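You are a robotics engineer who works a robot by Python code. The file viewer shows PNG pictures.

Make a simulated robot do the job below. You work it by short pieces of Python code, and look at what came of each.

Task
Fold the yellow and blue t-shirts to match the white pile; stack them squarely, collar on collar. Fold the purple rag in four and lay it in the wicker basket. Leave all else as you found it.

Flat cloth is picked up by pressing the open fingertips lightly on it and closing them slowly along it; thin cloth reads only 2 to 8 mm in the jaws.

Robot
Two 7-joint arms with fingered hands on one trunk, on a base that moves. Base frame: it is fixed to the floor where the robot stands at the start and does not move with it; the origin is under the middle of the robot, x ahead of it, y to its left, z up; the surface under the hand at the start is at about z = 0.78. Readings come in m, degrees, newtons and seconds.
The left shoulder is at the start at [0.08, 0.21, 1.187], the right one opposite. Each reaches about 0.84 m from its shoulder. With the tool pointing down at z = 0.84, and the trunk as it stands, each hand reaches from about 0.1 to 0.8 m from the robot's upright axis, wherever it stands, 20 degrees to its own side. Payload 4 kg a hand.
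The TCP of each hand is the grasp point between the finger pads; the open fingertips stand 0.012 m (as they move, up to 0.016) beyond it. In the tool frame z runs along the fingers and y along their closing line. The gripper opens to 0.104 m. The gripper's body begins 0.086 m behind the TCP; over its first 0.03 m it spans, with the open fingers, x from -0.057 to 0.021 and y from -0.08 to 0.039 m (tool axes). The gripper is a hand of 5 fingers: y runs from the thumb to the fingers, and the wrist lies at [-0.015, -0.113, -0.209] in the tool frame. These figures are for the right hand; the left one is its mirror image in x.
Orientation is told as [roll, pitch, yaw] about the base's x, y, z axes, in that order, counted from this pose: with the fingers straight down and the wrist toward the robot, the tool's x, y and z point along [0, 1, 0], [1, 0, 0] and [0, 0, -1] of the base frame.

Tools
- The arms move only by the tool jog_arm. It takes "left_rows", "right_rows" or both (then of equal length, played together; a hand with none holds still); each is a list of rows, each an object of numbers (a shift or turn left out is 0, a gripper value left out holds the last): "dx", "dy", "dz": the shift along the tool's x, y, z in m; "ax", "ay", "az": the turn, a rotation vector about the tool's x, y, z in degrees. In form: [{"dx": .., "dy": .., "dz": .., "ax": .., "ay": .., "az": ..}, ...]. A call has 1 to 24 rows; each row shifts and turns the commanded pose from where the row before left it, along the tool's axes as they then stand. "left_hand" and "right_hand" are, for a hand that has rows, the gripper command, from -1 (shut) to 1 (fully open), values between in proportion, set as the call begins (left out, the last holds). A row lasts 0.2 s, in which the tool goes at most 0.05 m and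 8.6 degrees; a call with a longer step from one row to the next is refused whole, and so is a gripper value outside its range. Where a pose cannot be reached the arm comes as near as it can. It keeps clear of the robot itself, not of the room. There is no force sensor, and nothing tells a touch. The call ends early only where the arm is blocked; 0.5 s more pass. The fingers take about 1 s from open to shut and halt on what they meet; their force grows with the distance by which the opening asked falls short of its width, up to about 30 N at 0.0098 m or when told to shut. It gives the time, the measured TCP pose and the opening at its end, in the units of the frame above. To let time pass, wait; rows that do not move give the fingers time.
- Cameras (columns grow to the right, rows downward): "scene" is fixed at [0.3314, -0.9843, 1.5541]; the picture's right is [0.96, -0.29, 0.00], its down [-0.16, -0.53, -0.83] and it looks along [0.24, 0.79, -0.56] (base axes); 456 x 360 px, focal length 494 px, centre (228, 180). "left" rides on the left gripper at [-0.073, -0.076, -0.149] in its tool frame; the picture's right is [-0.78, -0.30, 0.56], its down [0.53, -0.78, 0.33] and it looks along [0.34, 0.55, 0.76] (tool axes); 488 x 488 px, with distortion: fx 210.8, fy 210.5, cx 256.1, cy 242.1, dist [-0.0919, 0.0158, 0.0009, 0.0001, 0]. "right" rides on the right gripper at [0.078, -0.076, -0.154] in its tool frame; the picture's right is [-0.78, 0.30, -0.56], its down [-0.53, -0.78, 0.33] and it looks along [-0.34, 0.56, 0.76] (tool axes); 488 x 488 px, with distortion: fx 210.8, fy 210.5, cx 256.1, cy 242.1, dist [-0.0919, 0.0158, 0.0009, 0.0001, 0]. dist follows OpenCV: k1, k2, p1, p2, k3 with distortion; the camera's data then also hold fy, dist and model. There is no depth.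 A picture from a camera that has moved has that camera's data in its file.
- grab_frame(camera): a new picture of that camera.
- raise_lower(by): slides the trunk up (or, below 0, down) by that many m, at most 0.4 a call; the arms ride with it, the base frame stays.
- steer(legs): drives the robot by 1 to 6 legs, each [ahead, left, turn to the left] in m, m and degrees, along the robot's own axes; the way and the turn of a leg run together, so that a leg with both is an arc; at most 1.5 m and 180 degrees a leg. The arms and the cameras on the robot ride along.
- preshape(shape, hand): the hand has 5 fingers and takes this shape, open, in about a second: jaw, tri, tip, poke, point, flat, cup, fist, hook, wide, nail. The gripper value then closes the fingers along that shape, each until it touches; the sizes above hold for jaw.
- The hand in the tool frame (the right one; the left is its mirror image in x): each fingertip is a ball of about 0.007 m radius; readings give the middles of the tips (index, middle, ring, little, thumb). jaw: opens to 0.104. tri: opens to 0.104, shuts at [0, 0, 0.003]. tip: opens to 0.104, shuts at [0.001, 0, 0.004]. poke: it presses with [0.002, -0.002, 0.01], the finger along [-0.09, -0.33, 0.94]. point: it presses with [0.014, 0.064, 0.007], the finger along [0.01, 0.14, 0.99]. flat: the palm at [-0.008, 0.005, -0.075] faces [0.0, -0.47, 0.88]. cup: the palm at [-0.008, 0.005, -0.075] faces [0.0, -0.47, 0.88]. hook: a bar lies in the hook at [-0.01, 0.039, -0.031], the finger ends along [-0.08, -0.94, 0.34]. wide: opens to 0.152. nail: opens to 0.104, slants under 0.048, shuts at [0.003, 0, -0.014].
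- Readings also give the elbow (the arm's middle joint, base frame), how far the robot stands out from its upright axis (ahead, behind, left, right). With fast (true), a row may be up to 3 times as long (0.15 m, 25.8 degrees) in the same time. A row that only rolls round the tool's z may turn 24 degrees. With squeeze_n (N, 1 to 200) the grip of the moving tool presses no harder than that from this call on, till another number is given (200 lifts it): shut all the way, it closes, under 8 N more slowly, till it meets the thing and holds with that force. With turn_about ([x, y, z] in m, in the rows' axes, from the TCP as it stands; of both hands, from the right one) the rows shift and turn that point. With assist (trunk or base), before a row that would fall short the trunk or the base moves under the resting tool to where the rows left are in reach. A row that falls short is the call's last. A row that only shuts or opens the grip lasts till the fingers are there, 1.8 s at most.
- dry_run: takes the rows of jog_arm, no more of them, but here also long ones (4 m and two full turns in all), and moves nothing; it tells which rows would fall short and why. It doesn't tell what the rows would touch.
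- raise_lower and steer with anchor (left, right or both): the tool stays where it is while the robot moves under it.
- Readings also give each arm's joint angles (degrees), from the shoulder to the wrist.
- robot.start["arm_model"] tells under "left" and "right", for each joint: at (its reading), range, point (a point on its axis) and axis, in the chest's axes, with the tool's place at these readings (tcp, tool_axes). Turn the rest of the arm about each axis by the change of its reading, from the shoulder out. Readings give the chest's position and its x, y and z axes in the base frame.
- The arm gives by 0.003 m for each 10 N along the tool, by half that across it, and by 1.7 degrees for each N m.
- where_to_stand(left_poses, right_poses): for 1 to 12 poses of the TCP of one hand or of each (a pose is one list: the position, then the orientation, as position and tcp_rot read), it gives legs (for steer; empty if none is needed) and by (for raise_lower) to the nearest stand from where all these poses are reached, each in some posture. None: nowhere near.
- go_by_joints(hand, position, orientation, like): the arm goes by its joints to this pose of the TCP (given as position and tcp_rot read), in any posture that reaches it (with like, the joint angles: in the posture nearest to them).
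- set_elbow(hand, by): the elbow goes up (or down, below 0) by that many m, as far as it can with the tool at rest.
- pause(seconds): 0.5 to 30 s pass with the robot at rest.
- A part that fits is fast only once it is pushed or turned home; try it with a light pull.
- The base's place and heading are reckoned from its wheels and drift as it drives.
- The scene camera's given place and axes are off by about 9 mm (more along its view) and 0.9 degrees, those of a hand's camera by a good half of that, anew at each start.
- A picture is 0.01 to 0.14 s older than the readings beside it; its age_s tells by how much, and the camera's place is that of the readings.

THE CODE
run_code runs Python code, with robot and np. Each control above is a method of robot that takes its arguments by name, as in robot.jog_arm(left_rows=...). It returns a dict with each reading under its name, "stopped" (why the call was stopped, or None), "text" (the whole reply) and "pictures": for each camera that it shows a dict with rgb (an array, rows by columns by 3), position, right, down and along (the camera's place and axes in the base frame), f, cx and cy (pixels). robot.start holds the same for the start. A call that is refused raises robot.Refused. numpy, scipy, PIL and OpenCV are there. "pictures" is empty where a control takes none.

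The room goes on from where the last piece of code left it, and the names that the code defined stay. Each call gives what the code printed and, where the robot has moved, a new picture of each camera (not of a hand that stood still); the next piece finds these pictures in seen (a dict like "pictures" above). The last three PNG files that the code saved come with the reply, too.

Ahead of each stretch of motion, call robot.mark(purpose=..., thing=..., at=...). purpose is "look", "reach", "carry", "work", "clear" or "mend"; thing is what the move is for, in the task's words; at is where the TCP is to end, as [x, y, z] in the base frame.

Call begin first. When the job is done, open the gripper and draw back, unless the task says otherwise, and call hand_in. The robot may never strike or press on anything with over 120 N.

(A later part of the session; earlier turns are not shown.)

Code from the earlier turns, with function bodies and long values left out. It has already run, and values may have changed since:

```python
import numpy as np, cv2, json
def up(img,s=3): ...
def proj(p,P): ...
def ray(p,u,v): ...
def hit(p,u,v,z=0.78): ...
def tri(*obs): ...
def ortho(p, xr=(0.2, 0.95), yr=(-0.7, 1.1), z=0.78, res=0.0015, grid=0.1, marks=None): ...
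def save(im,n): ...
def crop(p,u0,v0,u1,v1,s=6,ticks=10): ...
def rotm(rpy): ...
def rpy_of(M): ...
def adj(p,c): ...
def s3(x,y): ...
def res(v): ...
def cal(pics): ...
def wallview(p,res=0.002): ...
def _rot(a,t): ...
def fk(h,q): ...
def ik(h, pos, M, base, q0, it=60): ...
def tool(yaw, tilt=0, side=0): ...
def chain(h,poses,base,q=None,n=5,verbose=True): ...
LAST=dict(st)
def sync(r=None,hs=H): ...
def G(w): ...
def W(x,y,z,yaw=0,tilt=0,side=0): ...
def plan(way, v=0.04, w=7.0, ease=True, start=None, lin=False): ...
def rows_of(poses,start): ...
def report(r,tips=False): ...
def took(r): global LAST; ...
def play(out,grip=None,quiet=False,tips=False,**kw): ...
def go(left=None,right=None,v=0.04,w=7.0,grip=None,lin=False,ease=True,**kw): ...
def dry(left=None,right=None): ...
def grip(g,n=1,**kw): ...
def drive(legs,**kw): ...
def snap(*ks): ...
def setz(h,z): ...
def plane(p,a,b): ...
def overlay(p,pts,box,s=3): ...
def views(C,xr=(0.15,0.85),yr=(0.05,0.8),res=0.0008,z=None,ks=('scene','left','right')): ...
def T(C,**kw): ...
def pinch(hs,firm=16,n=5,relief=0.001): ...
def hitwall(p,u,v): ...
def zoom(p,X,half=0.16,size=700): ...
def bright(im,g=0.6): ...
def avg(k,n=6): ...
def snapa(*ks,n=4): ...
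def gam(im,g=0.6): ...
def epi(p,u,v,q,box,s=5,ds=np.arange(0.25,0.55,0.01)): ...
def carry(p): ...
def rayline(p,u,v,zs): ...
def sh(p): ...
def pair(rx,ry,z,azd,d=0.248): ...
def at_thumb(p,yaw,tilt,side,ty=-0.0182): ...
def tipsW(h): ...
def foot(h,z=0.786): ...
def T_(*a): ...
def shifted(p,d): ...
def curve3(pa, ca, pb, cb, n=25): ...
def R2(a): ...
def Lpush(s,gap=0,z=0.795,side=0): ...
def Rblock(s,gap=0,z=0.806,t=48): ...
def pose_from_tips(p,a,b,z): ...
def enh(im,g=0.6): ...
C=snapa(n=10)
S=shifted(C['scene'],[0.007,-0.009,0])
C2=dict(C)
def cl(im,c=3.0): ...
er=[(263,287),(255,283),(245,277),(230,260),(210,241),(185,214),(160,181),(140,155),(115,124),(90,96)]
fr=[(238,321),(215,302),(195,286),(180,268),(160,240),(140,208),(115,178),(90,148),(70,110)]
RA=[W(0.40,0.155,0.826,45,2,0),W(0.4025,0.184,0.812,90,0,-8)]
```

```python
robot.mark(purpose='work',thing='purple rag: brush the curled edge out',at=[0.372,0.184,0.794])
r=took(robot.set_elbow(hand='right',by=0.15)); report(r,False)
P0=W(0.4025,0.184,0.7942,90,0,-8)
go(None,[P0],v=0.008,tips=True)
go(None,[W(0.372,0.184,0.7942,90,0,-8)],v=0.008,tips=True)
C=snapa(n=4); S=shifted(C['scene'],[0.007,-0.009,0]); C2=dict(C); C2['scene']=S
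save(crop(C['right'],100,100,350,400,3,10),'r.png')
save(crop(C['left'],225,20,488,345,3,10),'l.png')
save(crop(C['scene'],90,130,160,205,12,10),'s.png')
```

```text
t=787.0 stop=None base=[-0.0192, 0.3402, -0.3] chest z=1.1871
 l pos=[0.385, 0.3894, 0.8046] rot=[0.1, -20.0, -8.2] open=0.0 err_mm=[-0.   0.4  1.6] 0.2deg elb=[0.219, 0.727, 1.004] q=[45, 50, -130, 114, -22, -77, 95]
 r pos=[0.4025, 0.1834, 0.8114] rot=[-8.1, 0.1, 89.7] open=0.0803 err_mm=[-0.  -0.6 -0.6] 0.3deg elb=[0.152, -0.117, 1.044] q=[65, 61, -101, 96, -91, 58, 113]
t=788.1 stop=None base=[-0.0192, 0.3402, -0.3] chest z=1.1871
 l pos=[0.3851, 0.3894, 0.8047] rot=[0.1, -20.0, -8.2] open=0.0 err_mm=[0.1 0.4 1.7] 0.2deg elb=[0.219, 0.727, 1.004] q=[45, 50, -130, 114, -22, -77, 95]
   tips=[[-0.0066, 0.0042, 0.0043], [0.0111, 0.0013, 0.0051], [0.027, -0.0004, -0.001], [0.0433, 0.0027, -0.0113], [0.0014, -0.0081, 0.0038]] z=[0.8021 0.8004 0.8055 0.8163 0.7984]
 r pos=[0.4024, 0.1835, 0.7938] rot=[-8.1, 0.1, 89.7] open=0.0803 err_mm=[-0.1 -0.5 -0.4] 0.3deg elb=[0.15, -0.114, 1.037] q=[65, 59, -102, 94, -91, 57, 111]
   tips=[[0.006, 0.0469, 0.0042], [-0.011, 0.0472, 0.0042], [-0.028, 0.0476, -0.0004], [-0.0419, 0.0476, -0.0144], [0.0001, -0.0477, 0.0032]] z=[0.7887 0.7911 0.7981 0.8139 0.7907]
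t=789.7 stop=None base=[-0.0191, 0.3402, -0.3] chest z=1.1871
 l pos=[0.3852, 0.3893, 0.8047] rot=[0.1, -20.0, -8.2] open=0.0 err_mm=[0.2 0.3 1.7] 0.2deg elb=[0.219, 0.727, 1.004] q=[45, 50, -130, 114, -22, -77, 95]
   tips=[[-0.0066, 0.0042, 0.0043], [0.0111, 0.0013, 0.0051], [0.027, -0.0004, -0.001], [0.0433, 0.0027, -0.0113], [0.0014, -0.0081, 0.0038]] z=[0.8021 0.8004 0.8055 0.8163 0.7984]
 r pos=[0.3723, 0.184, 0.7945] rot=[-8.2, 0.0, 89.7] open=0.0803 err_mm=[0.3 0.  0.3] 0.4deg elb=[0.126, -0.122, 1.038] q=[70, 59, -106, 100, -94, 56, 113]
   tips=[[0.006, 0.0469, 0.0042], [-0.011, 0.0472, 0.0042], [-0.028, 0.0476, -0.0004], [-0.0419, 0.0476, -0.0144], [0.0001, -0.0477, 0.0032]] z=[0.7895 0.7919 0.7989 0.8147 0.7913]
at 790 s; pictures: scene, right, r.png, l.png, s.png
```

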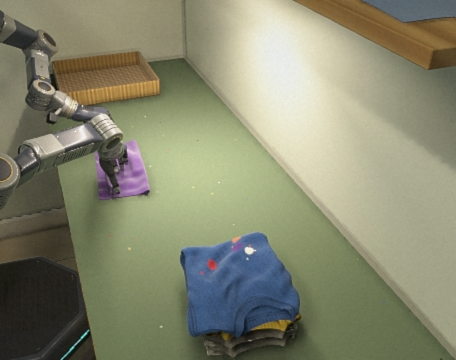

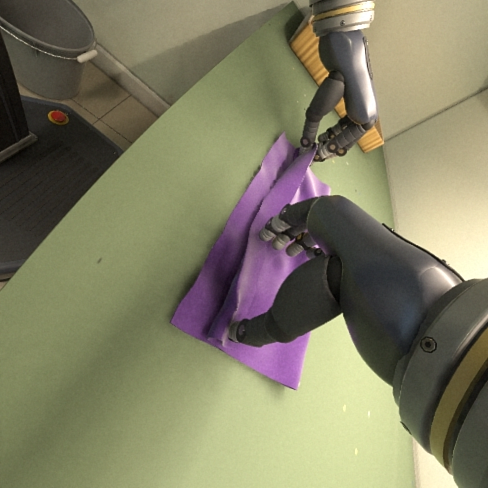

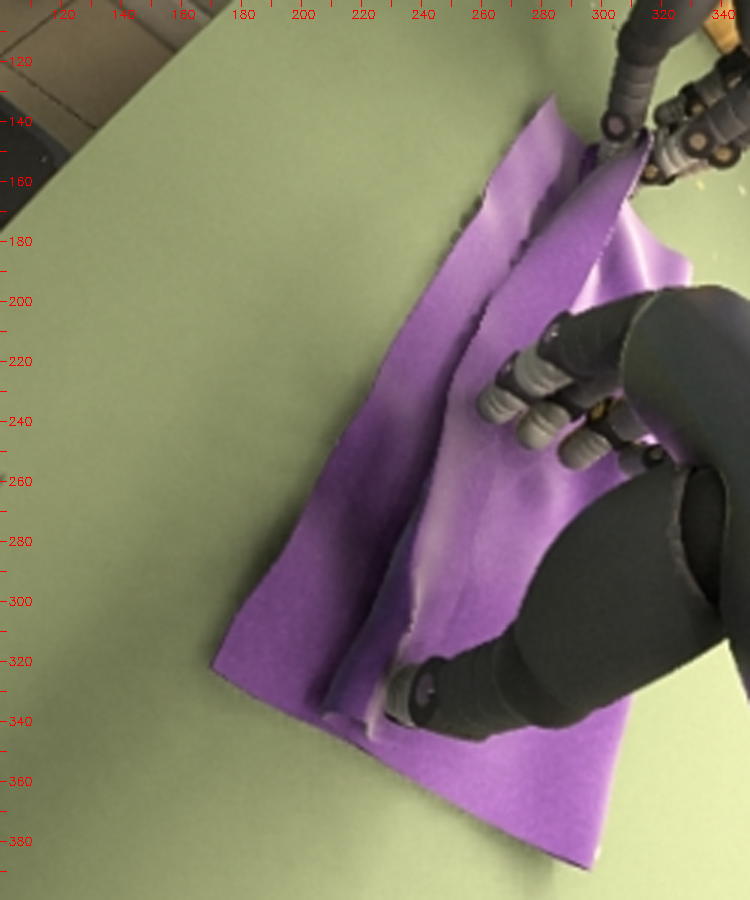

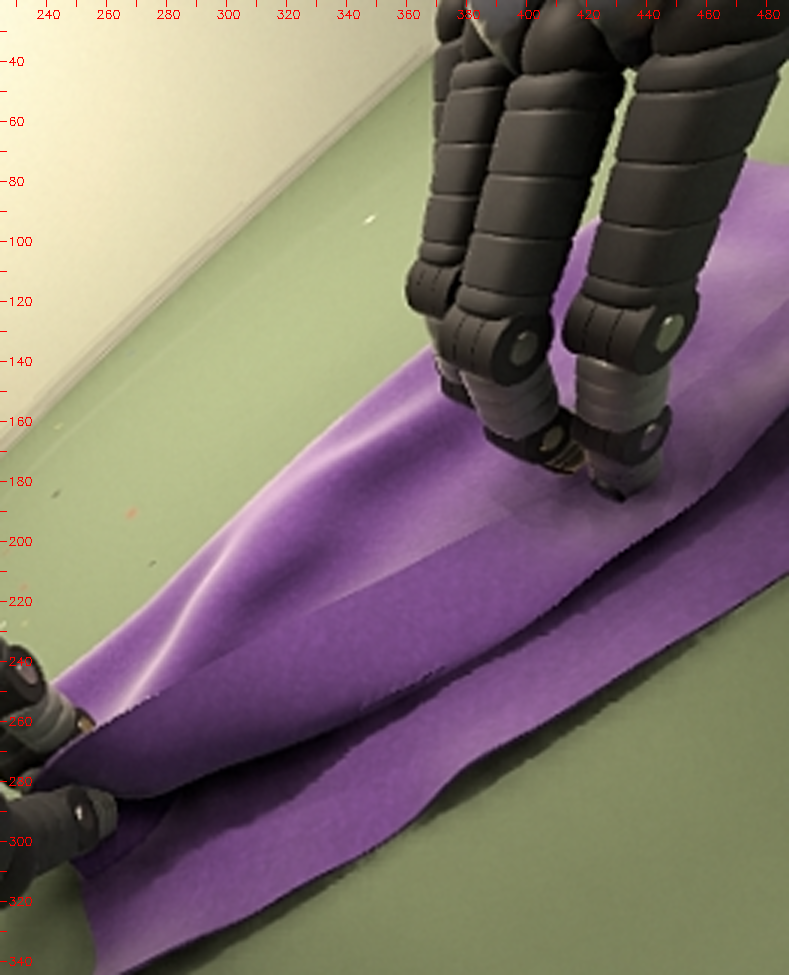

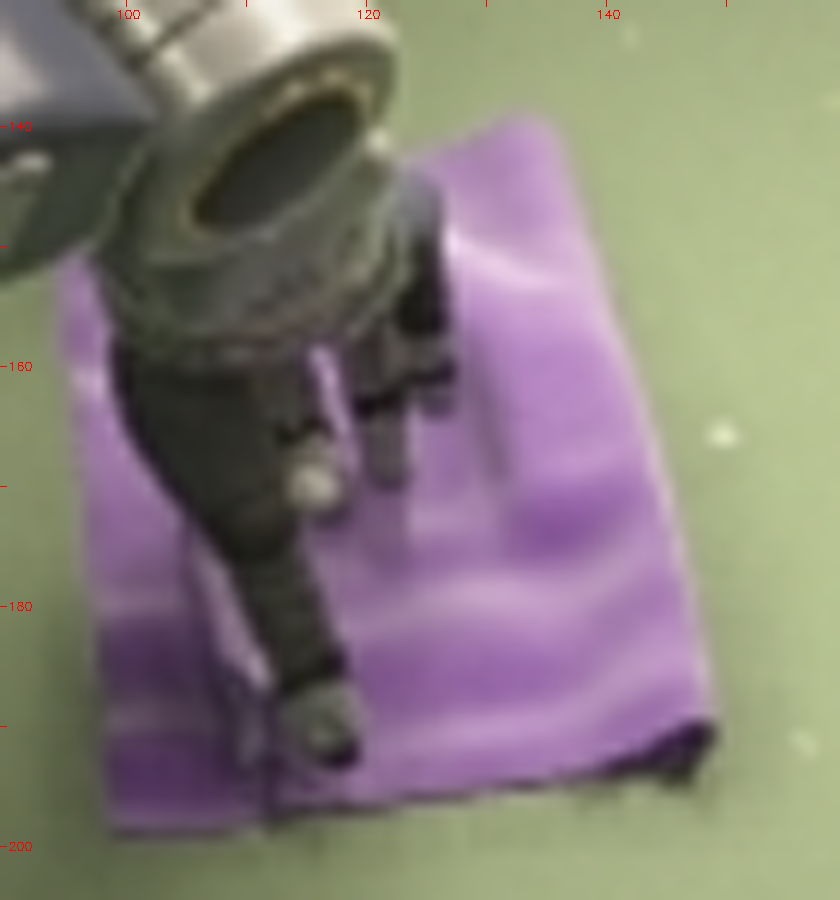

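```python
robot.mark(purpose='work',thing='purple rag: brush the curled edge out',at=[0.33,0.184,0.795])
go([W(0.374,0.389,0.803,-8,15),W(0.338,0.39,0.802,-8,8)],[W(0.355,0.184,0.7942,90,0,-8),W(0.33,0.184,0.795,90,0,-8)],v=0.007,w=4,grip={'left':0.014},tips=True)
C=snapa(n=4); S=shifted(C['scene'],[0.007,-0.009,0]); C2=dict(C); C2['scene']=S
save(crop(C['right'],100,100,350,400,3,10),'r.png')
save(crop(C['left'],225,20,488,345,3,10),'l.png')
save(crop(C['scene'],85,130,160,205,12,10),'s.png')
```

```text
t=792.4 stop=None base=[-0.0192, 0.3402, -0.3] chest z=1.1871
 l pos=[0.3375, 0.3898, 0.8037] rot=[-0.2, -7.9, -8.1] open=0.0152 err_mm=[-0.5 -0.2  1.7] 0.3deg elb=[0.215, 0.726, 0.999] q=[45, 49, -126, 120, -8, -82, 88]
   tips=[[-0.0061, 0.0142, 0.0038], [0.011, 0.0152, 0.0035], [0.027, 0.0157, -0.0008], [0.0414, 0.0171, -0.0119], [0.0007, -0.0148, 0.0026]] z=[0.8019 0.8023 0.8066 0.8177 0.7991]
 r pos=[0.3299, 0.1841, 0.7948] rot=[-8.2, 0.0, 89.7] open=0.0803 err_mm=[-0.1  0.1 -0.2] 0.4deg elb=[0.093, -0.131, 1.041] q=[78, 59, -113, 108, -98, 54, 115]
   tips=[[0.006, 0.0469, 0.0042], [-0.011, 0.0472, 0.0042], [-0.028, 0.0476, -0.0004], [-0.0419, 0.0476, -0.0144], [0.0001, -0.0477, 0.0032]] z=[0.7898 0.7922 0.7992 0.815  0.7916]
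at 793 s; pictures: scene, right, left, r.png, l.png, s.png
```

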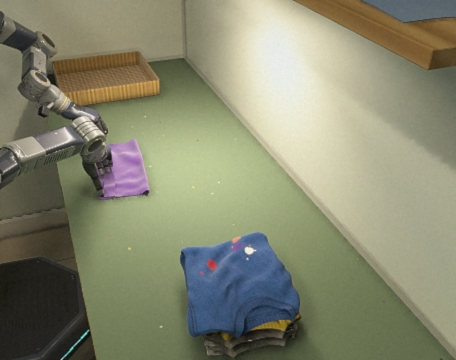

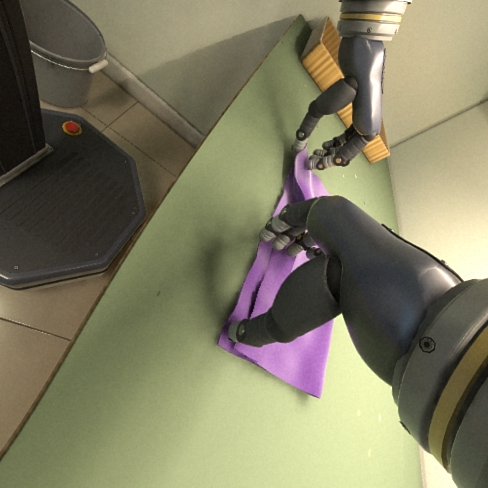

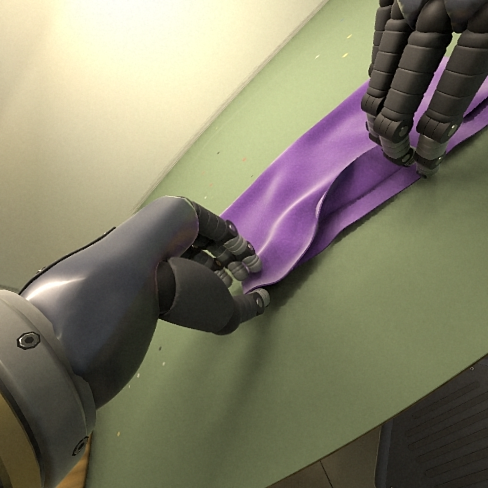

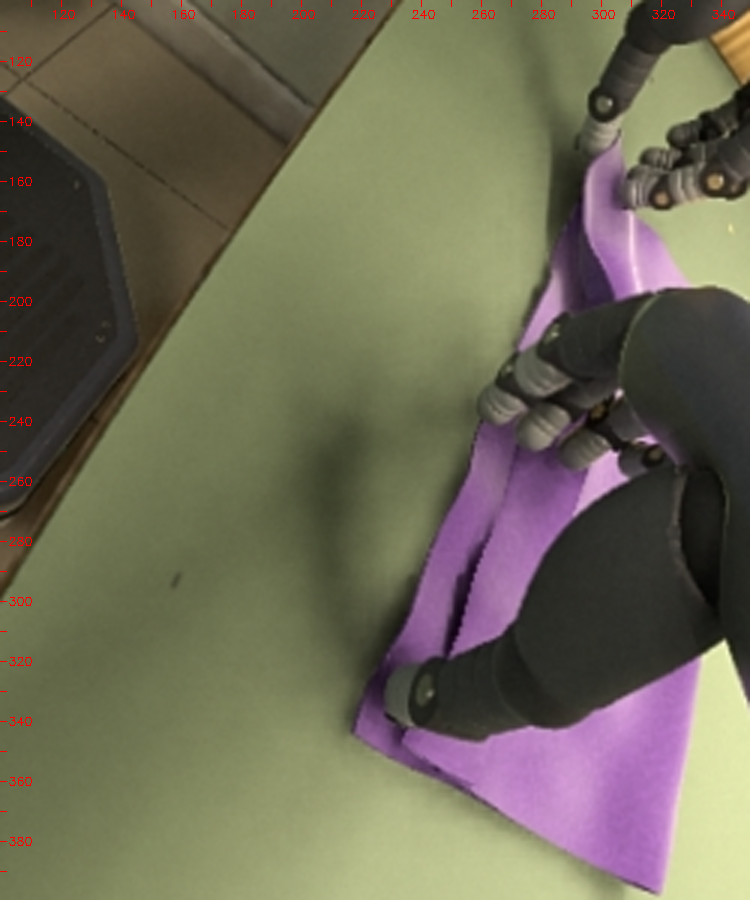

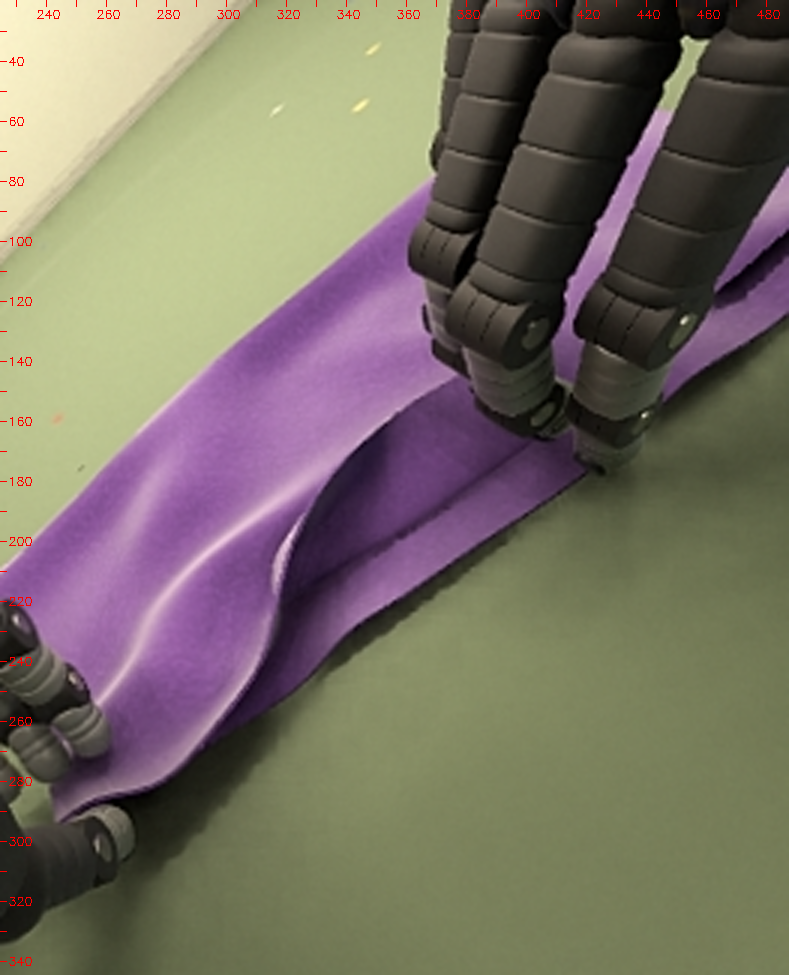

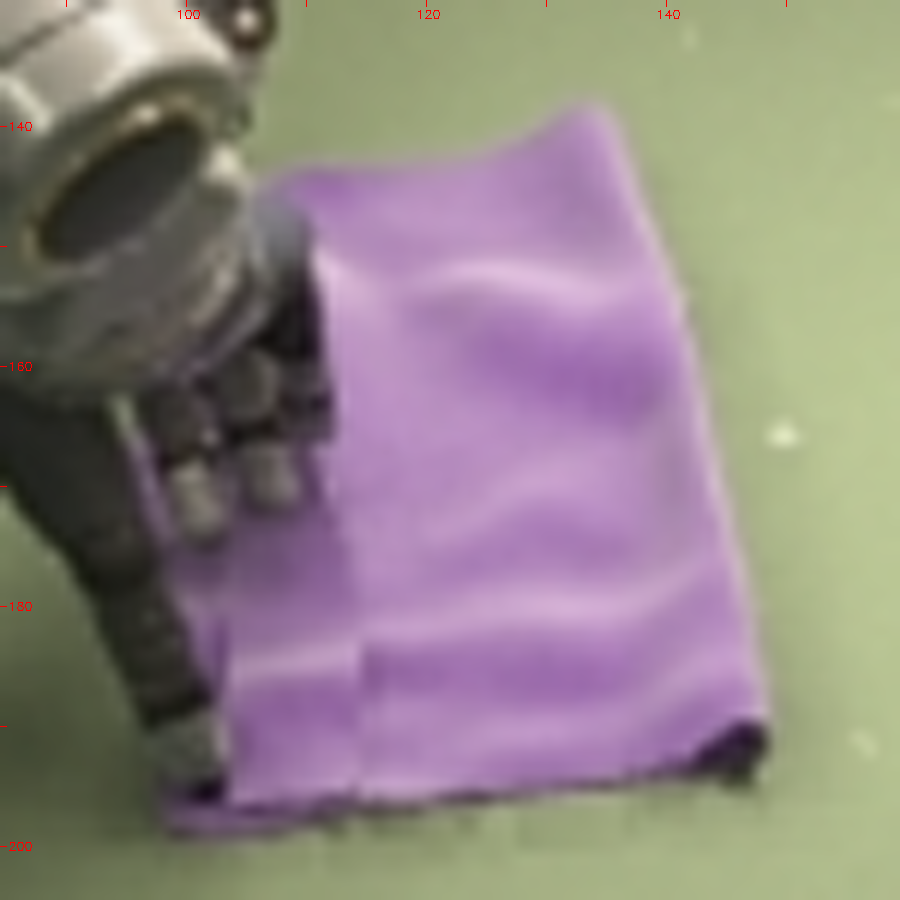

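```python
RA=[W(0.328,0.18,0.825,90,0,-6),W(0.39,0.11,0.865,80,0,-2),W(0.45,0.07,0.865,70,0,0)]
LA=[W(0.335,0.389,0.816,-8,4),W(0.344,0.38,0.814,-9,0),W(0.346,0.365,0.7965,-10,-2)]
LB=[W(0.344,0.24,0.7965,-14,-2)]
dry(LA+LB+[W(0.342,0.095,0.7965,-20,-2)],RA+[RA[-1]]*2)
robot.mark(purpose='mend',thing='purple rag: turn the curled strip over',at=[0.344,0.24,0.797])
go(LA,RA,v=[0.015,0.03,0.03],w=7,quiet=True)
go(LB,None,v=0.014,tips=True)
C=snapa(n=4); S=shifted(C['scene'],[0.007,-0.009,0]); C2=dict(C); C2['scene']=S
save(crop(C['right'],60,60,350,400,3,10),'r.png')
save(crop(C['left'],180,100,488,400,3,10),'l.png')
save(crop(C['scene'],85,130,160,205,12,10),'s.png')
```

```text
every row is in reach
left fingertips at the last pose, as now bent (base frame): [[0.353, 0.085, 0.793], [0.36, 0.1, 0.793], [0.365, 0.115, 0.797], [0.373, 0.129, 0.809], [0.328, 0.1, 0.795]]
right fingertips at the last pose, as now bent (base frame): [[0.46, 0.115, 0.861], [0.476, 0.11, 0.861], [0.492, 0.105, 0.866], [0.505, 0.1, 0.88], [0.433, 0.024, 0.862]]
t=798.0 stop=None base=[-0.0192, 0.3402, -0.3] chest z=1.187
 l pos=[0.3443, 0.2401, 0.7977] rot=[0.1, 1.9, -14.0] open=0.0152 err_mm=[0.3 0.1 1.2] 0.1deg elb=[0.277, 0.578, 0.98] q=[3, 46, -92, 97, 12, -87, 80]
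   tips=[[-0.0061, 0.0142, 0.0038], [0.011, 0.0152, 0.0035], [0.027, 0.0157, -0.0008], [0.0414, 0.0171, -0.0119], [0.0007, -0.0148, 0.0026]] z=[0.7934 0.7937 0.798  0.8091 0.7956]
 r pos=[0.4496, 0.0685, 0.8649] rot=[-0.1, -0.2, 69.8] open=0.0803 err_mm=[-0.4 -1.5 -0.1] 0.3deg elb=[0.138, -0.141, 1.085] q=[69, 70, -91, 84, -78, 66, 118]
   tips=[[0.006, 0.0469, 0.0042], [-0.011, 0.0472, 0.0042], [-0.028, 0.0476, -0.0004], [-0.0419, 0.0476, -0.0144], [0.0001, -0.0477, 0.0032]] z=[0.8609 0.8609 0.8655 0.8795 0.8615]
at 798 s; pictures: scene, right, left, r.png, l.png, s.png
```

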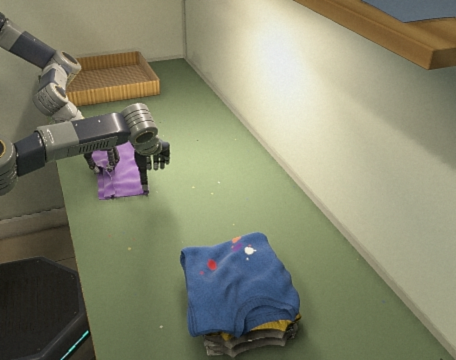

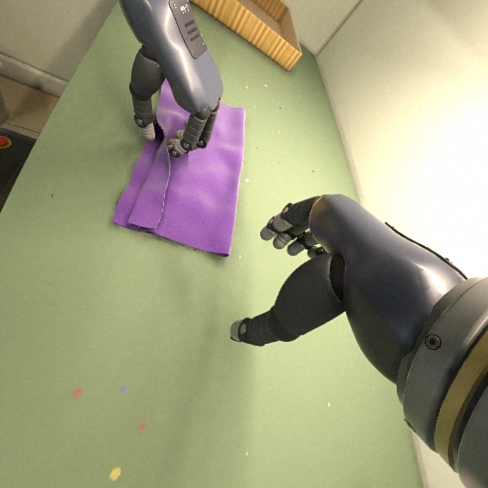

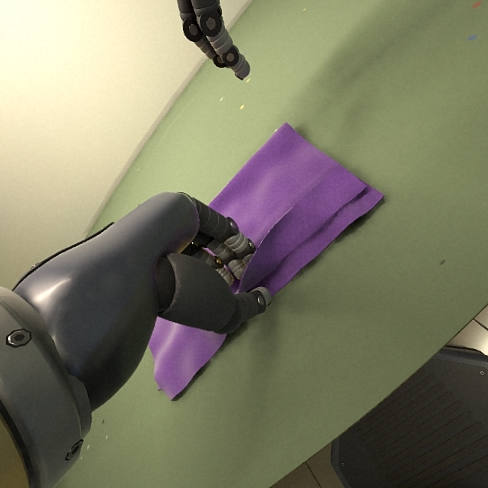

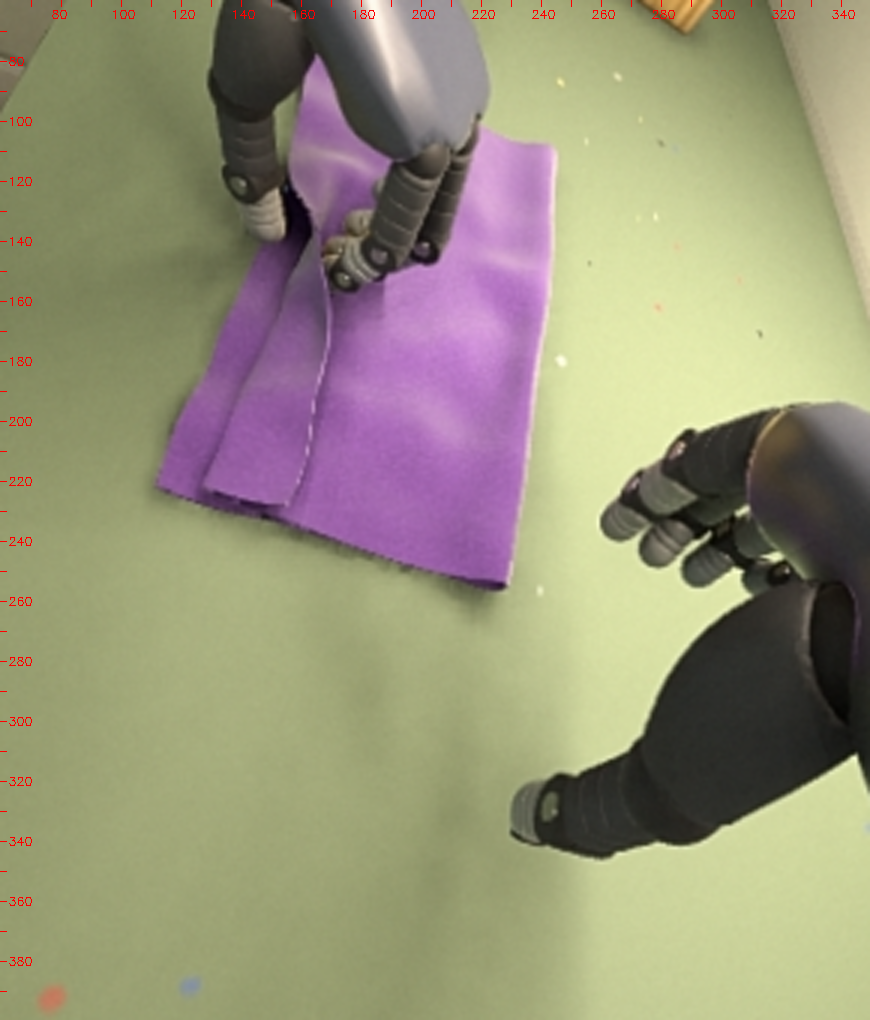

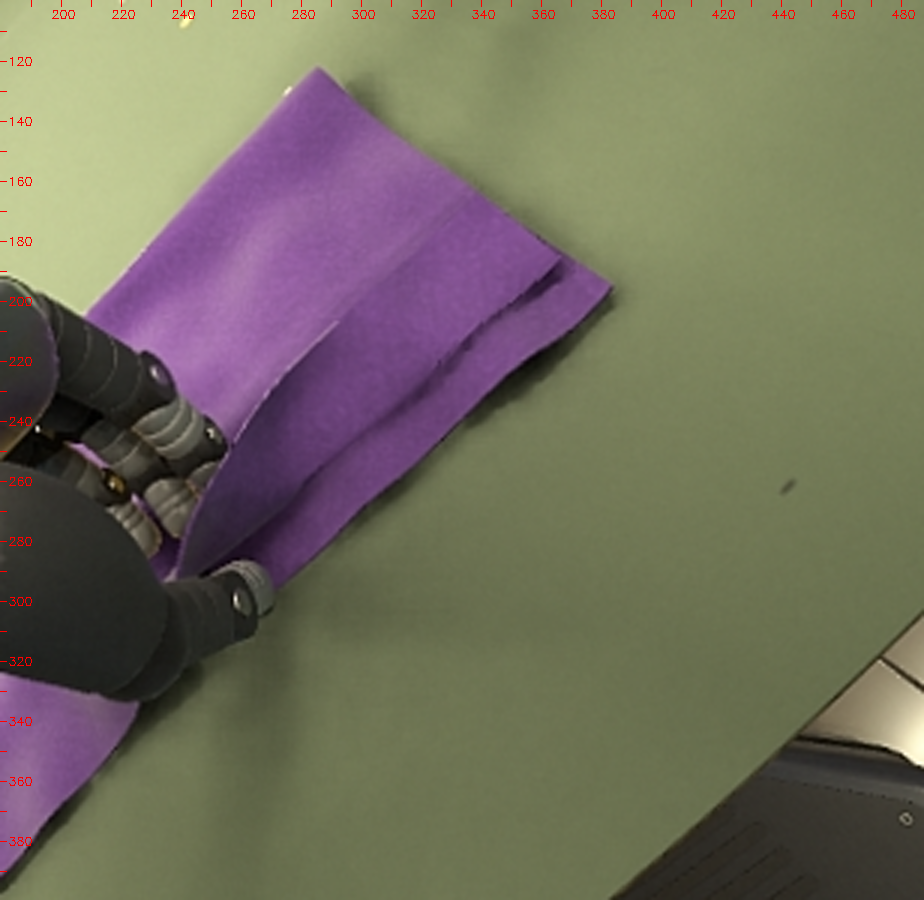

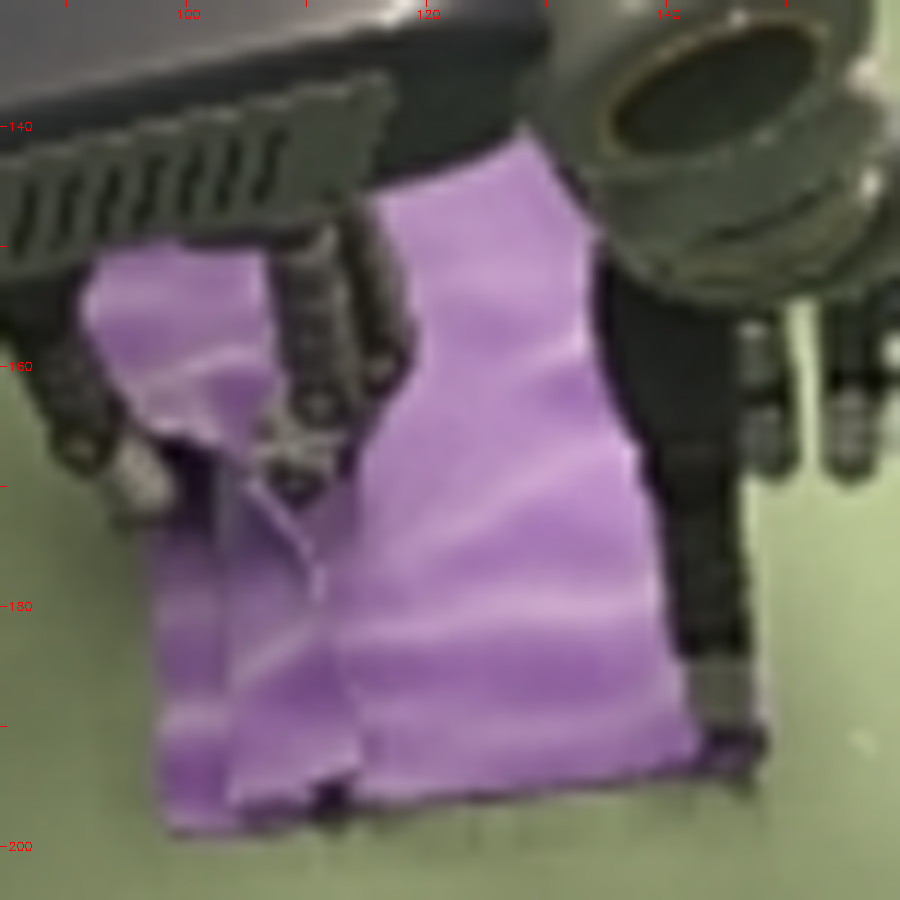

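```python
LB=[W(0.342,0.16,0.7965,-18,-2),W(0.336,0.12,0.7965,-20,-2),W(0.322,0.085,0.7975,-22,-2),W(0.318,0.075,0.82,-24,-2)]
RB=[W(0.45,0.03,0.865,76,0),W(0.45,0.0,0.865,80,0),W(0.445,-0.02,0.865,84,0),W(0.44,-0.025,0.865,85,0)]
dry(LB,RB)
robot.mark(purpose='mend',thing='purple rag: turn the curled strip over',at=[0.318,0.075,0.82])
go(LB,RB,v=[0.014,0.012,0.012,0.015],tips=True,grip={'right':0.05})
C=snapa(n=4); S=shifted(C['scene'],[0.007,-0.009,0]); C2=dict(C); C2['scene']=S
save(crop(C['right'],60,40,350,300,3,10),'r.png')
save(crop(C['left'],100,180,400,488,3,10),'l.png')
save(crop(C['scene'],85,130,160,205,12,10),'s.png')
```

```text
every row is in reach
left fingertips at the last pose, as now bent (base frame): [[0.329, 0.064, 0.817], [0.336, 0.079, 0.817], [0.343, 0.093, 0.821], [0.351, 0.106, 0.833], [0.304, 0.081, 0.819]]
right fingertips at the last pose, as now bent (base frame): [[0.437, 0.022, 0.861], [0.454, 0.02, 0.862], [0.471, 0.02, 0.866], [0.485, 0.018, 0.88], [0.435, -0.074, 0.863]]
t=801.5 stop=None base=[-0.0192, 0.3402, -0.3] chest z=1.1872
 l pos=[0.318, 0.0743, 0.8215] rot=[0.1, 2.2, -23.7] open=0.0152 err_mm=[ 0.  -0.7  1.5] 0.4deg elb=[0.281, 0.427, 1.025] q=[-33, 58, -76, 68, 21, -81, 77]
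   tips=[[-0.0061, 0.0142, 0.0038], [0.011, 0.0152, 0.0035], [0.027, 0.0157, -0.0008], [0.0414, 0.0171, -0.0119], [0.0007, -0.0148, 0.0026]] z=[0.8171 0.8174 0.8217 0.8328 0.8195]
 r pos=[0.439, -0.0266, 0.8653] rot=[0.0, -0.3, 84.8] open=0.05 err_mm=[-1.  -1.6  0.3] 0.4deg elb=[0.141, -0.145, 1.097] q=[69, 73, -88, 66, -69, 84, 89]
   tips=[[0.0066, 0.0317, 0.0045], [-0.0108, 0.0323, 0.0043], [-0.0277, 0.0334, 0.001], [-0.0418, 0.0339, -0.012], [0.0, -0.0329, 0.0032]] z=[0.861  0.8612 0.8645 0.8775 0.8619]
at 801 s; pictures: scene, right, left, r.png, l.png, s.png
```

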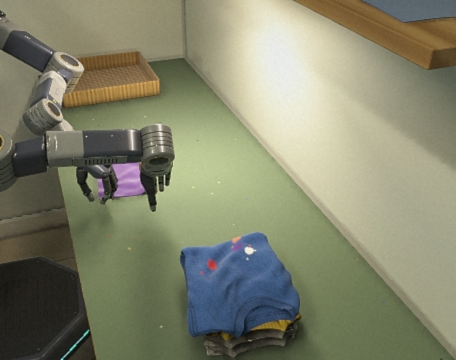

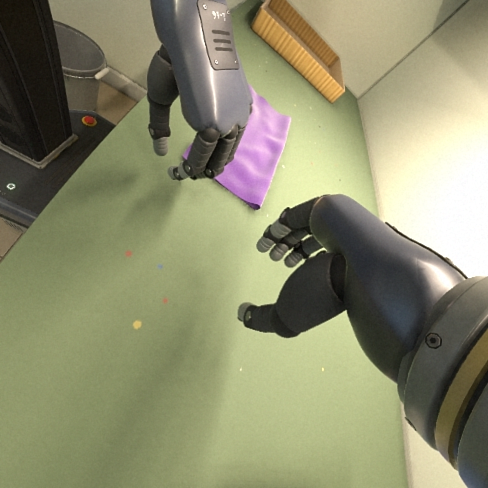

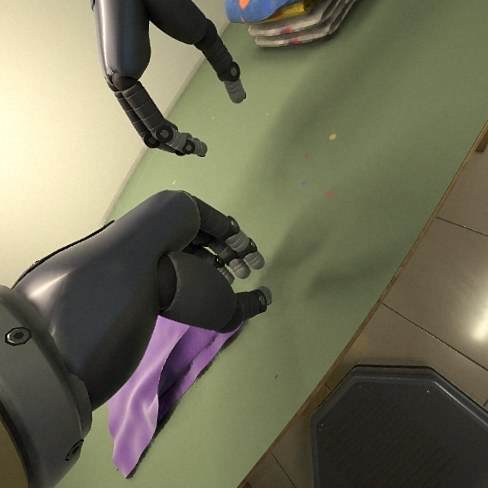

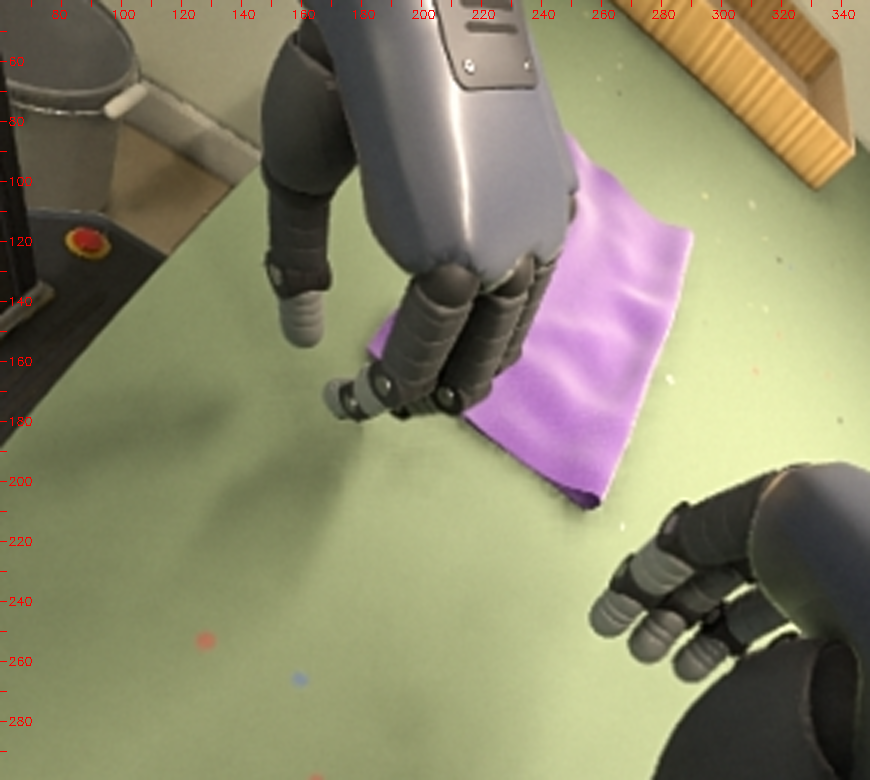

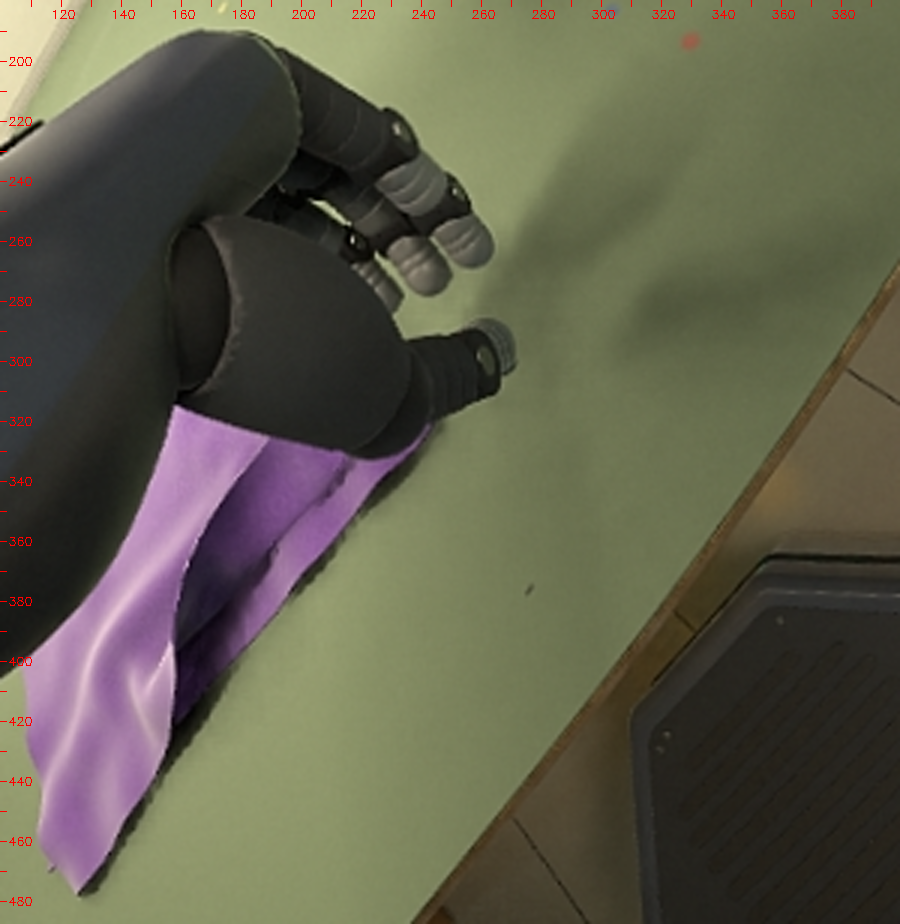

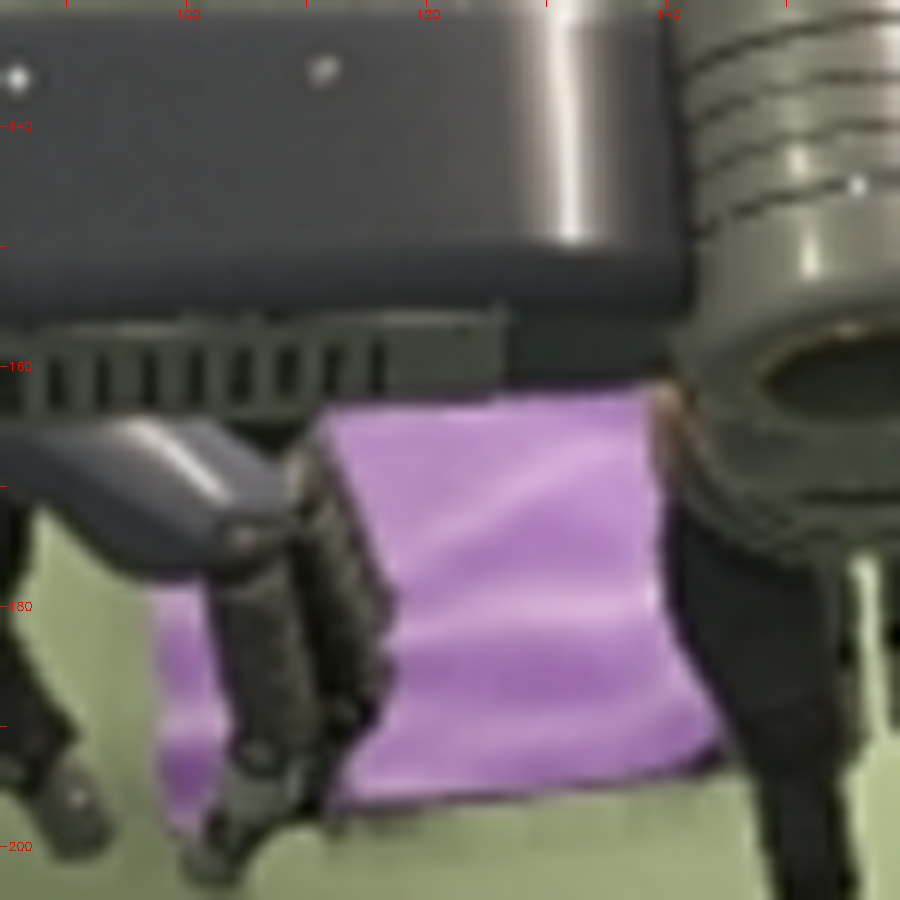

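```python
save(ortho(C['left'],(0.28,0.50),(0.08,0.44),0.785,0.0003,0.02),'o.png')
save(ortho(C['right'],(0.28,0.50),(0.08,0.44),0.785,0.0003,0.02),'o2.png')
for uv in [(188,325),(170,355),(160,380),(158,400),(157,425),(150,445),(126,477)]:
    print(uv,[tuple(map(float,hit(C['left'],*uv,z)[:2].round(3))) for z in (0.785,0.80,0.812)])
```

```text
(188, 325) [(0.379, 0.187), (0.366, 0.174), (0.356, 0.164)]
(170, 355) [(0.375, 0.235), (0.362, 0.218), (0.352, 0.205)]
(160, 380) [(0.364, 0.269), (0.353, 0.249), (0.344, 0.234)]
(158, 400) [(0.348, 0.286), (0.338, 0.265), (0.33, 0.248)]
(157, 425) [(0.328, 0.304), (0.319, 0.281), (0.312, 0.263)]
(150, 445) [(0.318, 0.329), (0.311, 0.304), (0.304, 0.285)]
(126, 477) [(0.318, 0.395), (0.31, 0.365), (0.304, 0.341)]
at 801 s; pictures: o.png, o2.png
```

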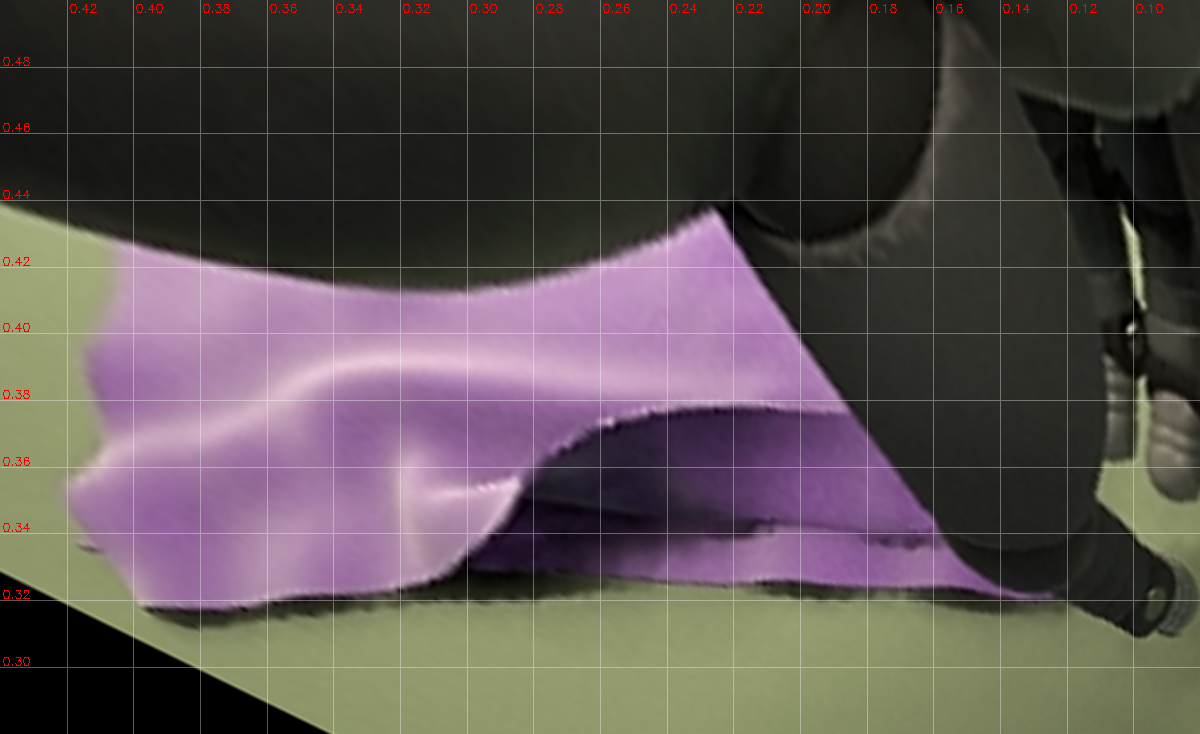

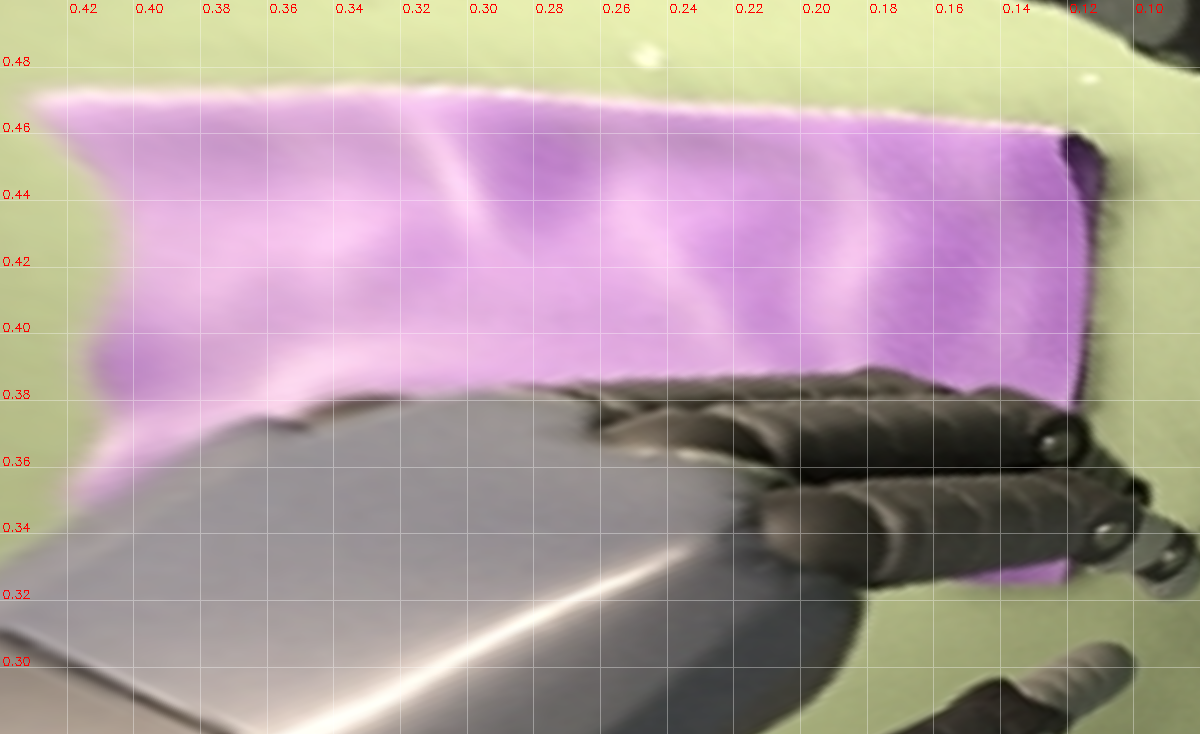

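```python
LA=[W(0.335,0.14,0.845,-20,6),W(0.362,0.285,0.838,-15,15),W(0.366,0.305,0.8035,-15,15)]
LB=[W(0.365,0.2,0.8035,-15,15),W(0.362,0.13,0.8035,-18,15),W(0.357,0.085,0.8045,-20,15),W(0.36,0.078,0.825,-22,12)]
dry(LA+LB,None)
robot.mark(purpose='mend',thing='purple rag: turn the curled strip over',at=[0.365,0.2,0.8035])
go(LA,None,v=[0.035,0.04,0.015],grip={'left':0.05},quiet=True)
go(LB[:1],None,v=0.014,tips=True)
C=snapa(n=4); S=shifted(C['scene'],[0.007,-0.009,0]); C2=dict(C); C2['scene']=S
save(crop(C['right'],120,40,320,240,4,10),'r.png')
save(crop(C['left'],130,130,420,440,3,10),'l.png')
```

```text
every row is in reach
left fingertips at the last pose, as now bent (base frame): [[0.371, 0.067, 0.825], [0.379, 0.082, 0.826], [0.384, 0.097, 0.829], [0.389, 0.112, 0.842], [0.347, 0.083, 0.82]]
t=806.2 stop=None base=[-0.0192, 0.3402, -0.3] chest z=1.1867
 l pos=[0.3654, 0.1997, 0.8051] rot=[-0.1, -14.8, -14.8] open=0.0492 err_mm=[ 0.4 -0.3  1.6] 0.3deg elb=[0.278, 0.55, 0.98] q=[-5, 46, -96, 92, -6, -85, 90]
   tips=[[-0.006, 0.0315, 0.0038], [0.011, 0.0325, 0.0048], [0.027, 0.0319, 0.0], [0.0423, 0.0346, -0.0125], [0.0001, -0.0328, 0.0026]] z=[0.8095 0.8087 0.8132 0.826  0.7942]
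 r pos=[0.4391, -0.0266, 0.8653] rot=[0.0, -0.2, 84.8] open=0.05 err_mm=[-0.9 -1.6  0.3] 0.3deg elb=[0.141, -0.145, 1.097] q=[69, 73, -88, 66, -69, 84, 89]
   tips=[[0.0066, 0.0317, 0.0045], [-0.0108, 0.0323, 0.0043], [-0.0277, 0.0334, 0.001], [-0.0418, 0.0339, -0.012], [0.0, -0.0329, 0.0032]] z=[0.8609 0.8611 0.8644 0.8774 0.862 ]
at 806 s; pictures: scene, left, r.png, l.png
```

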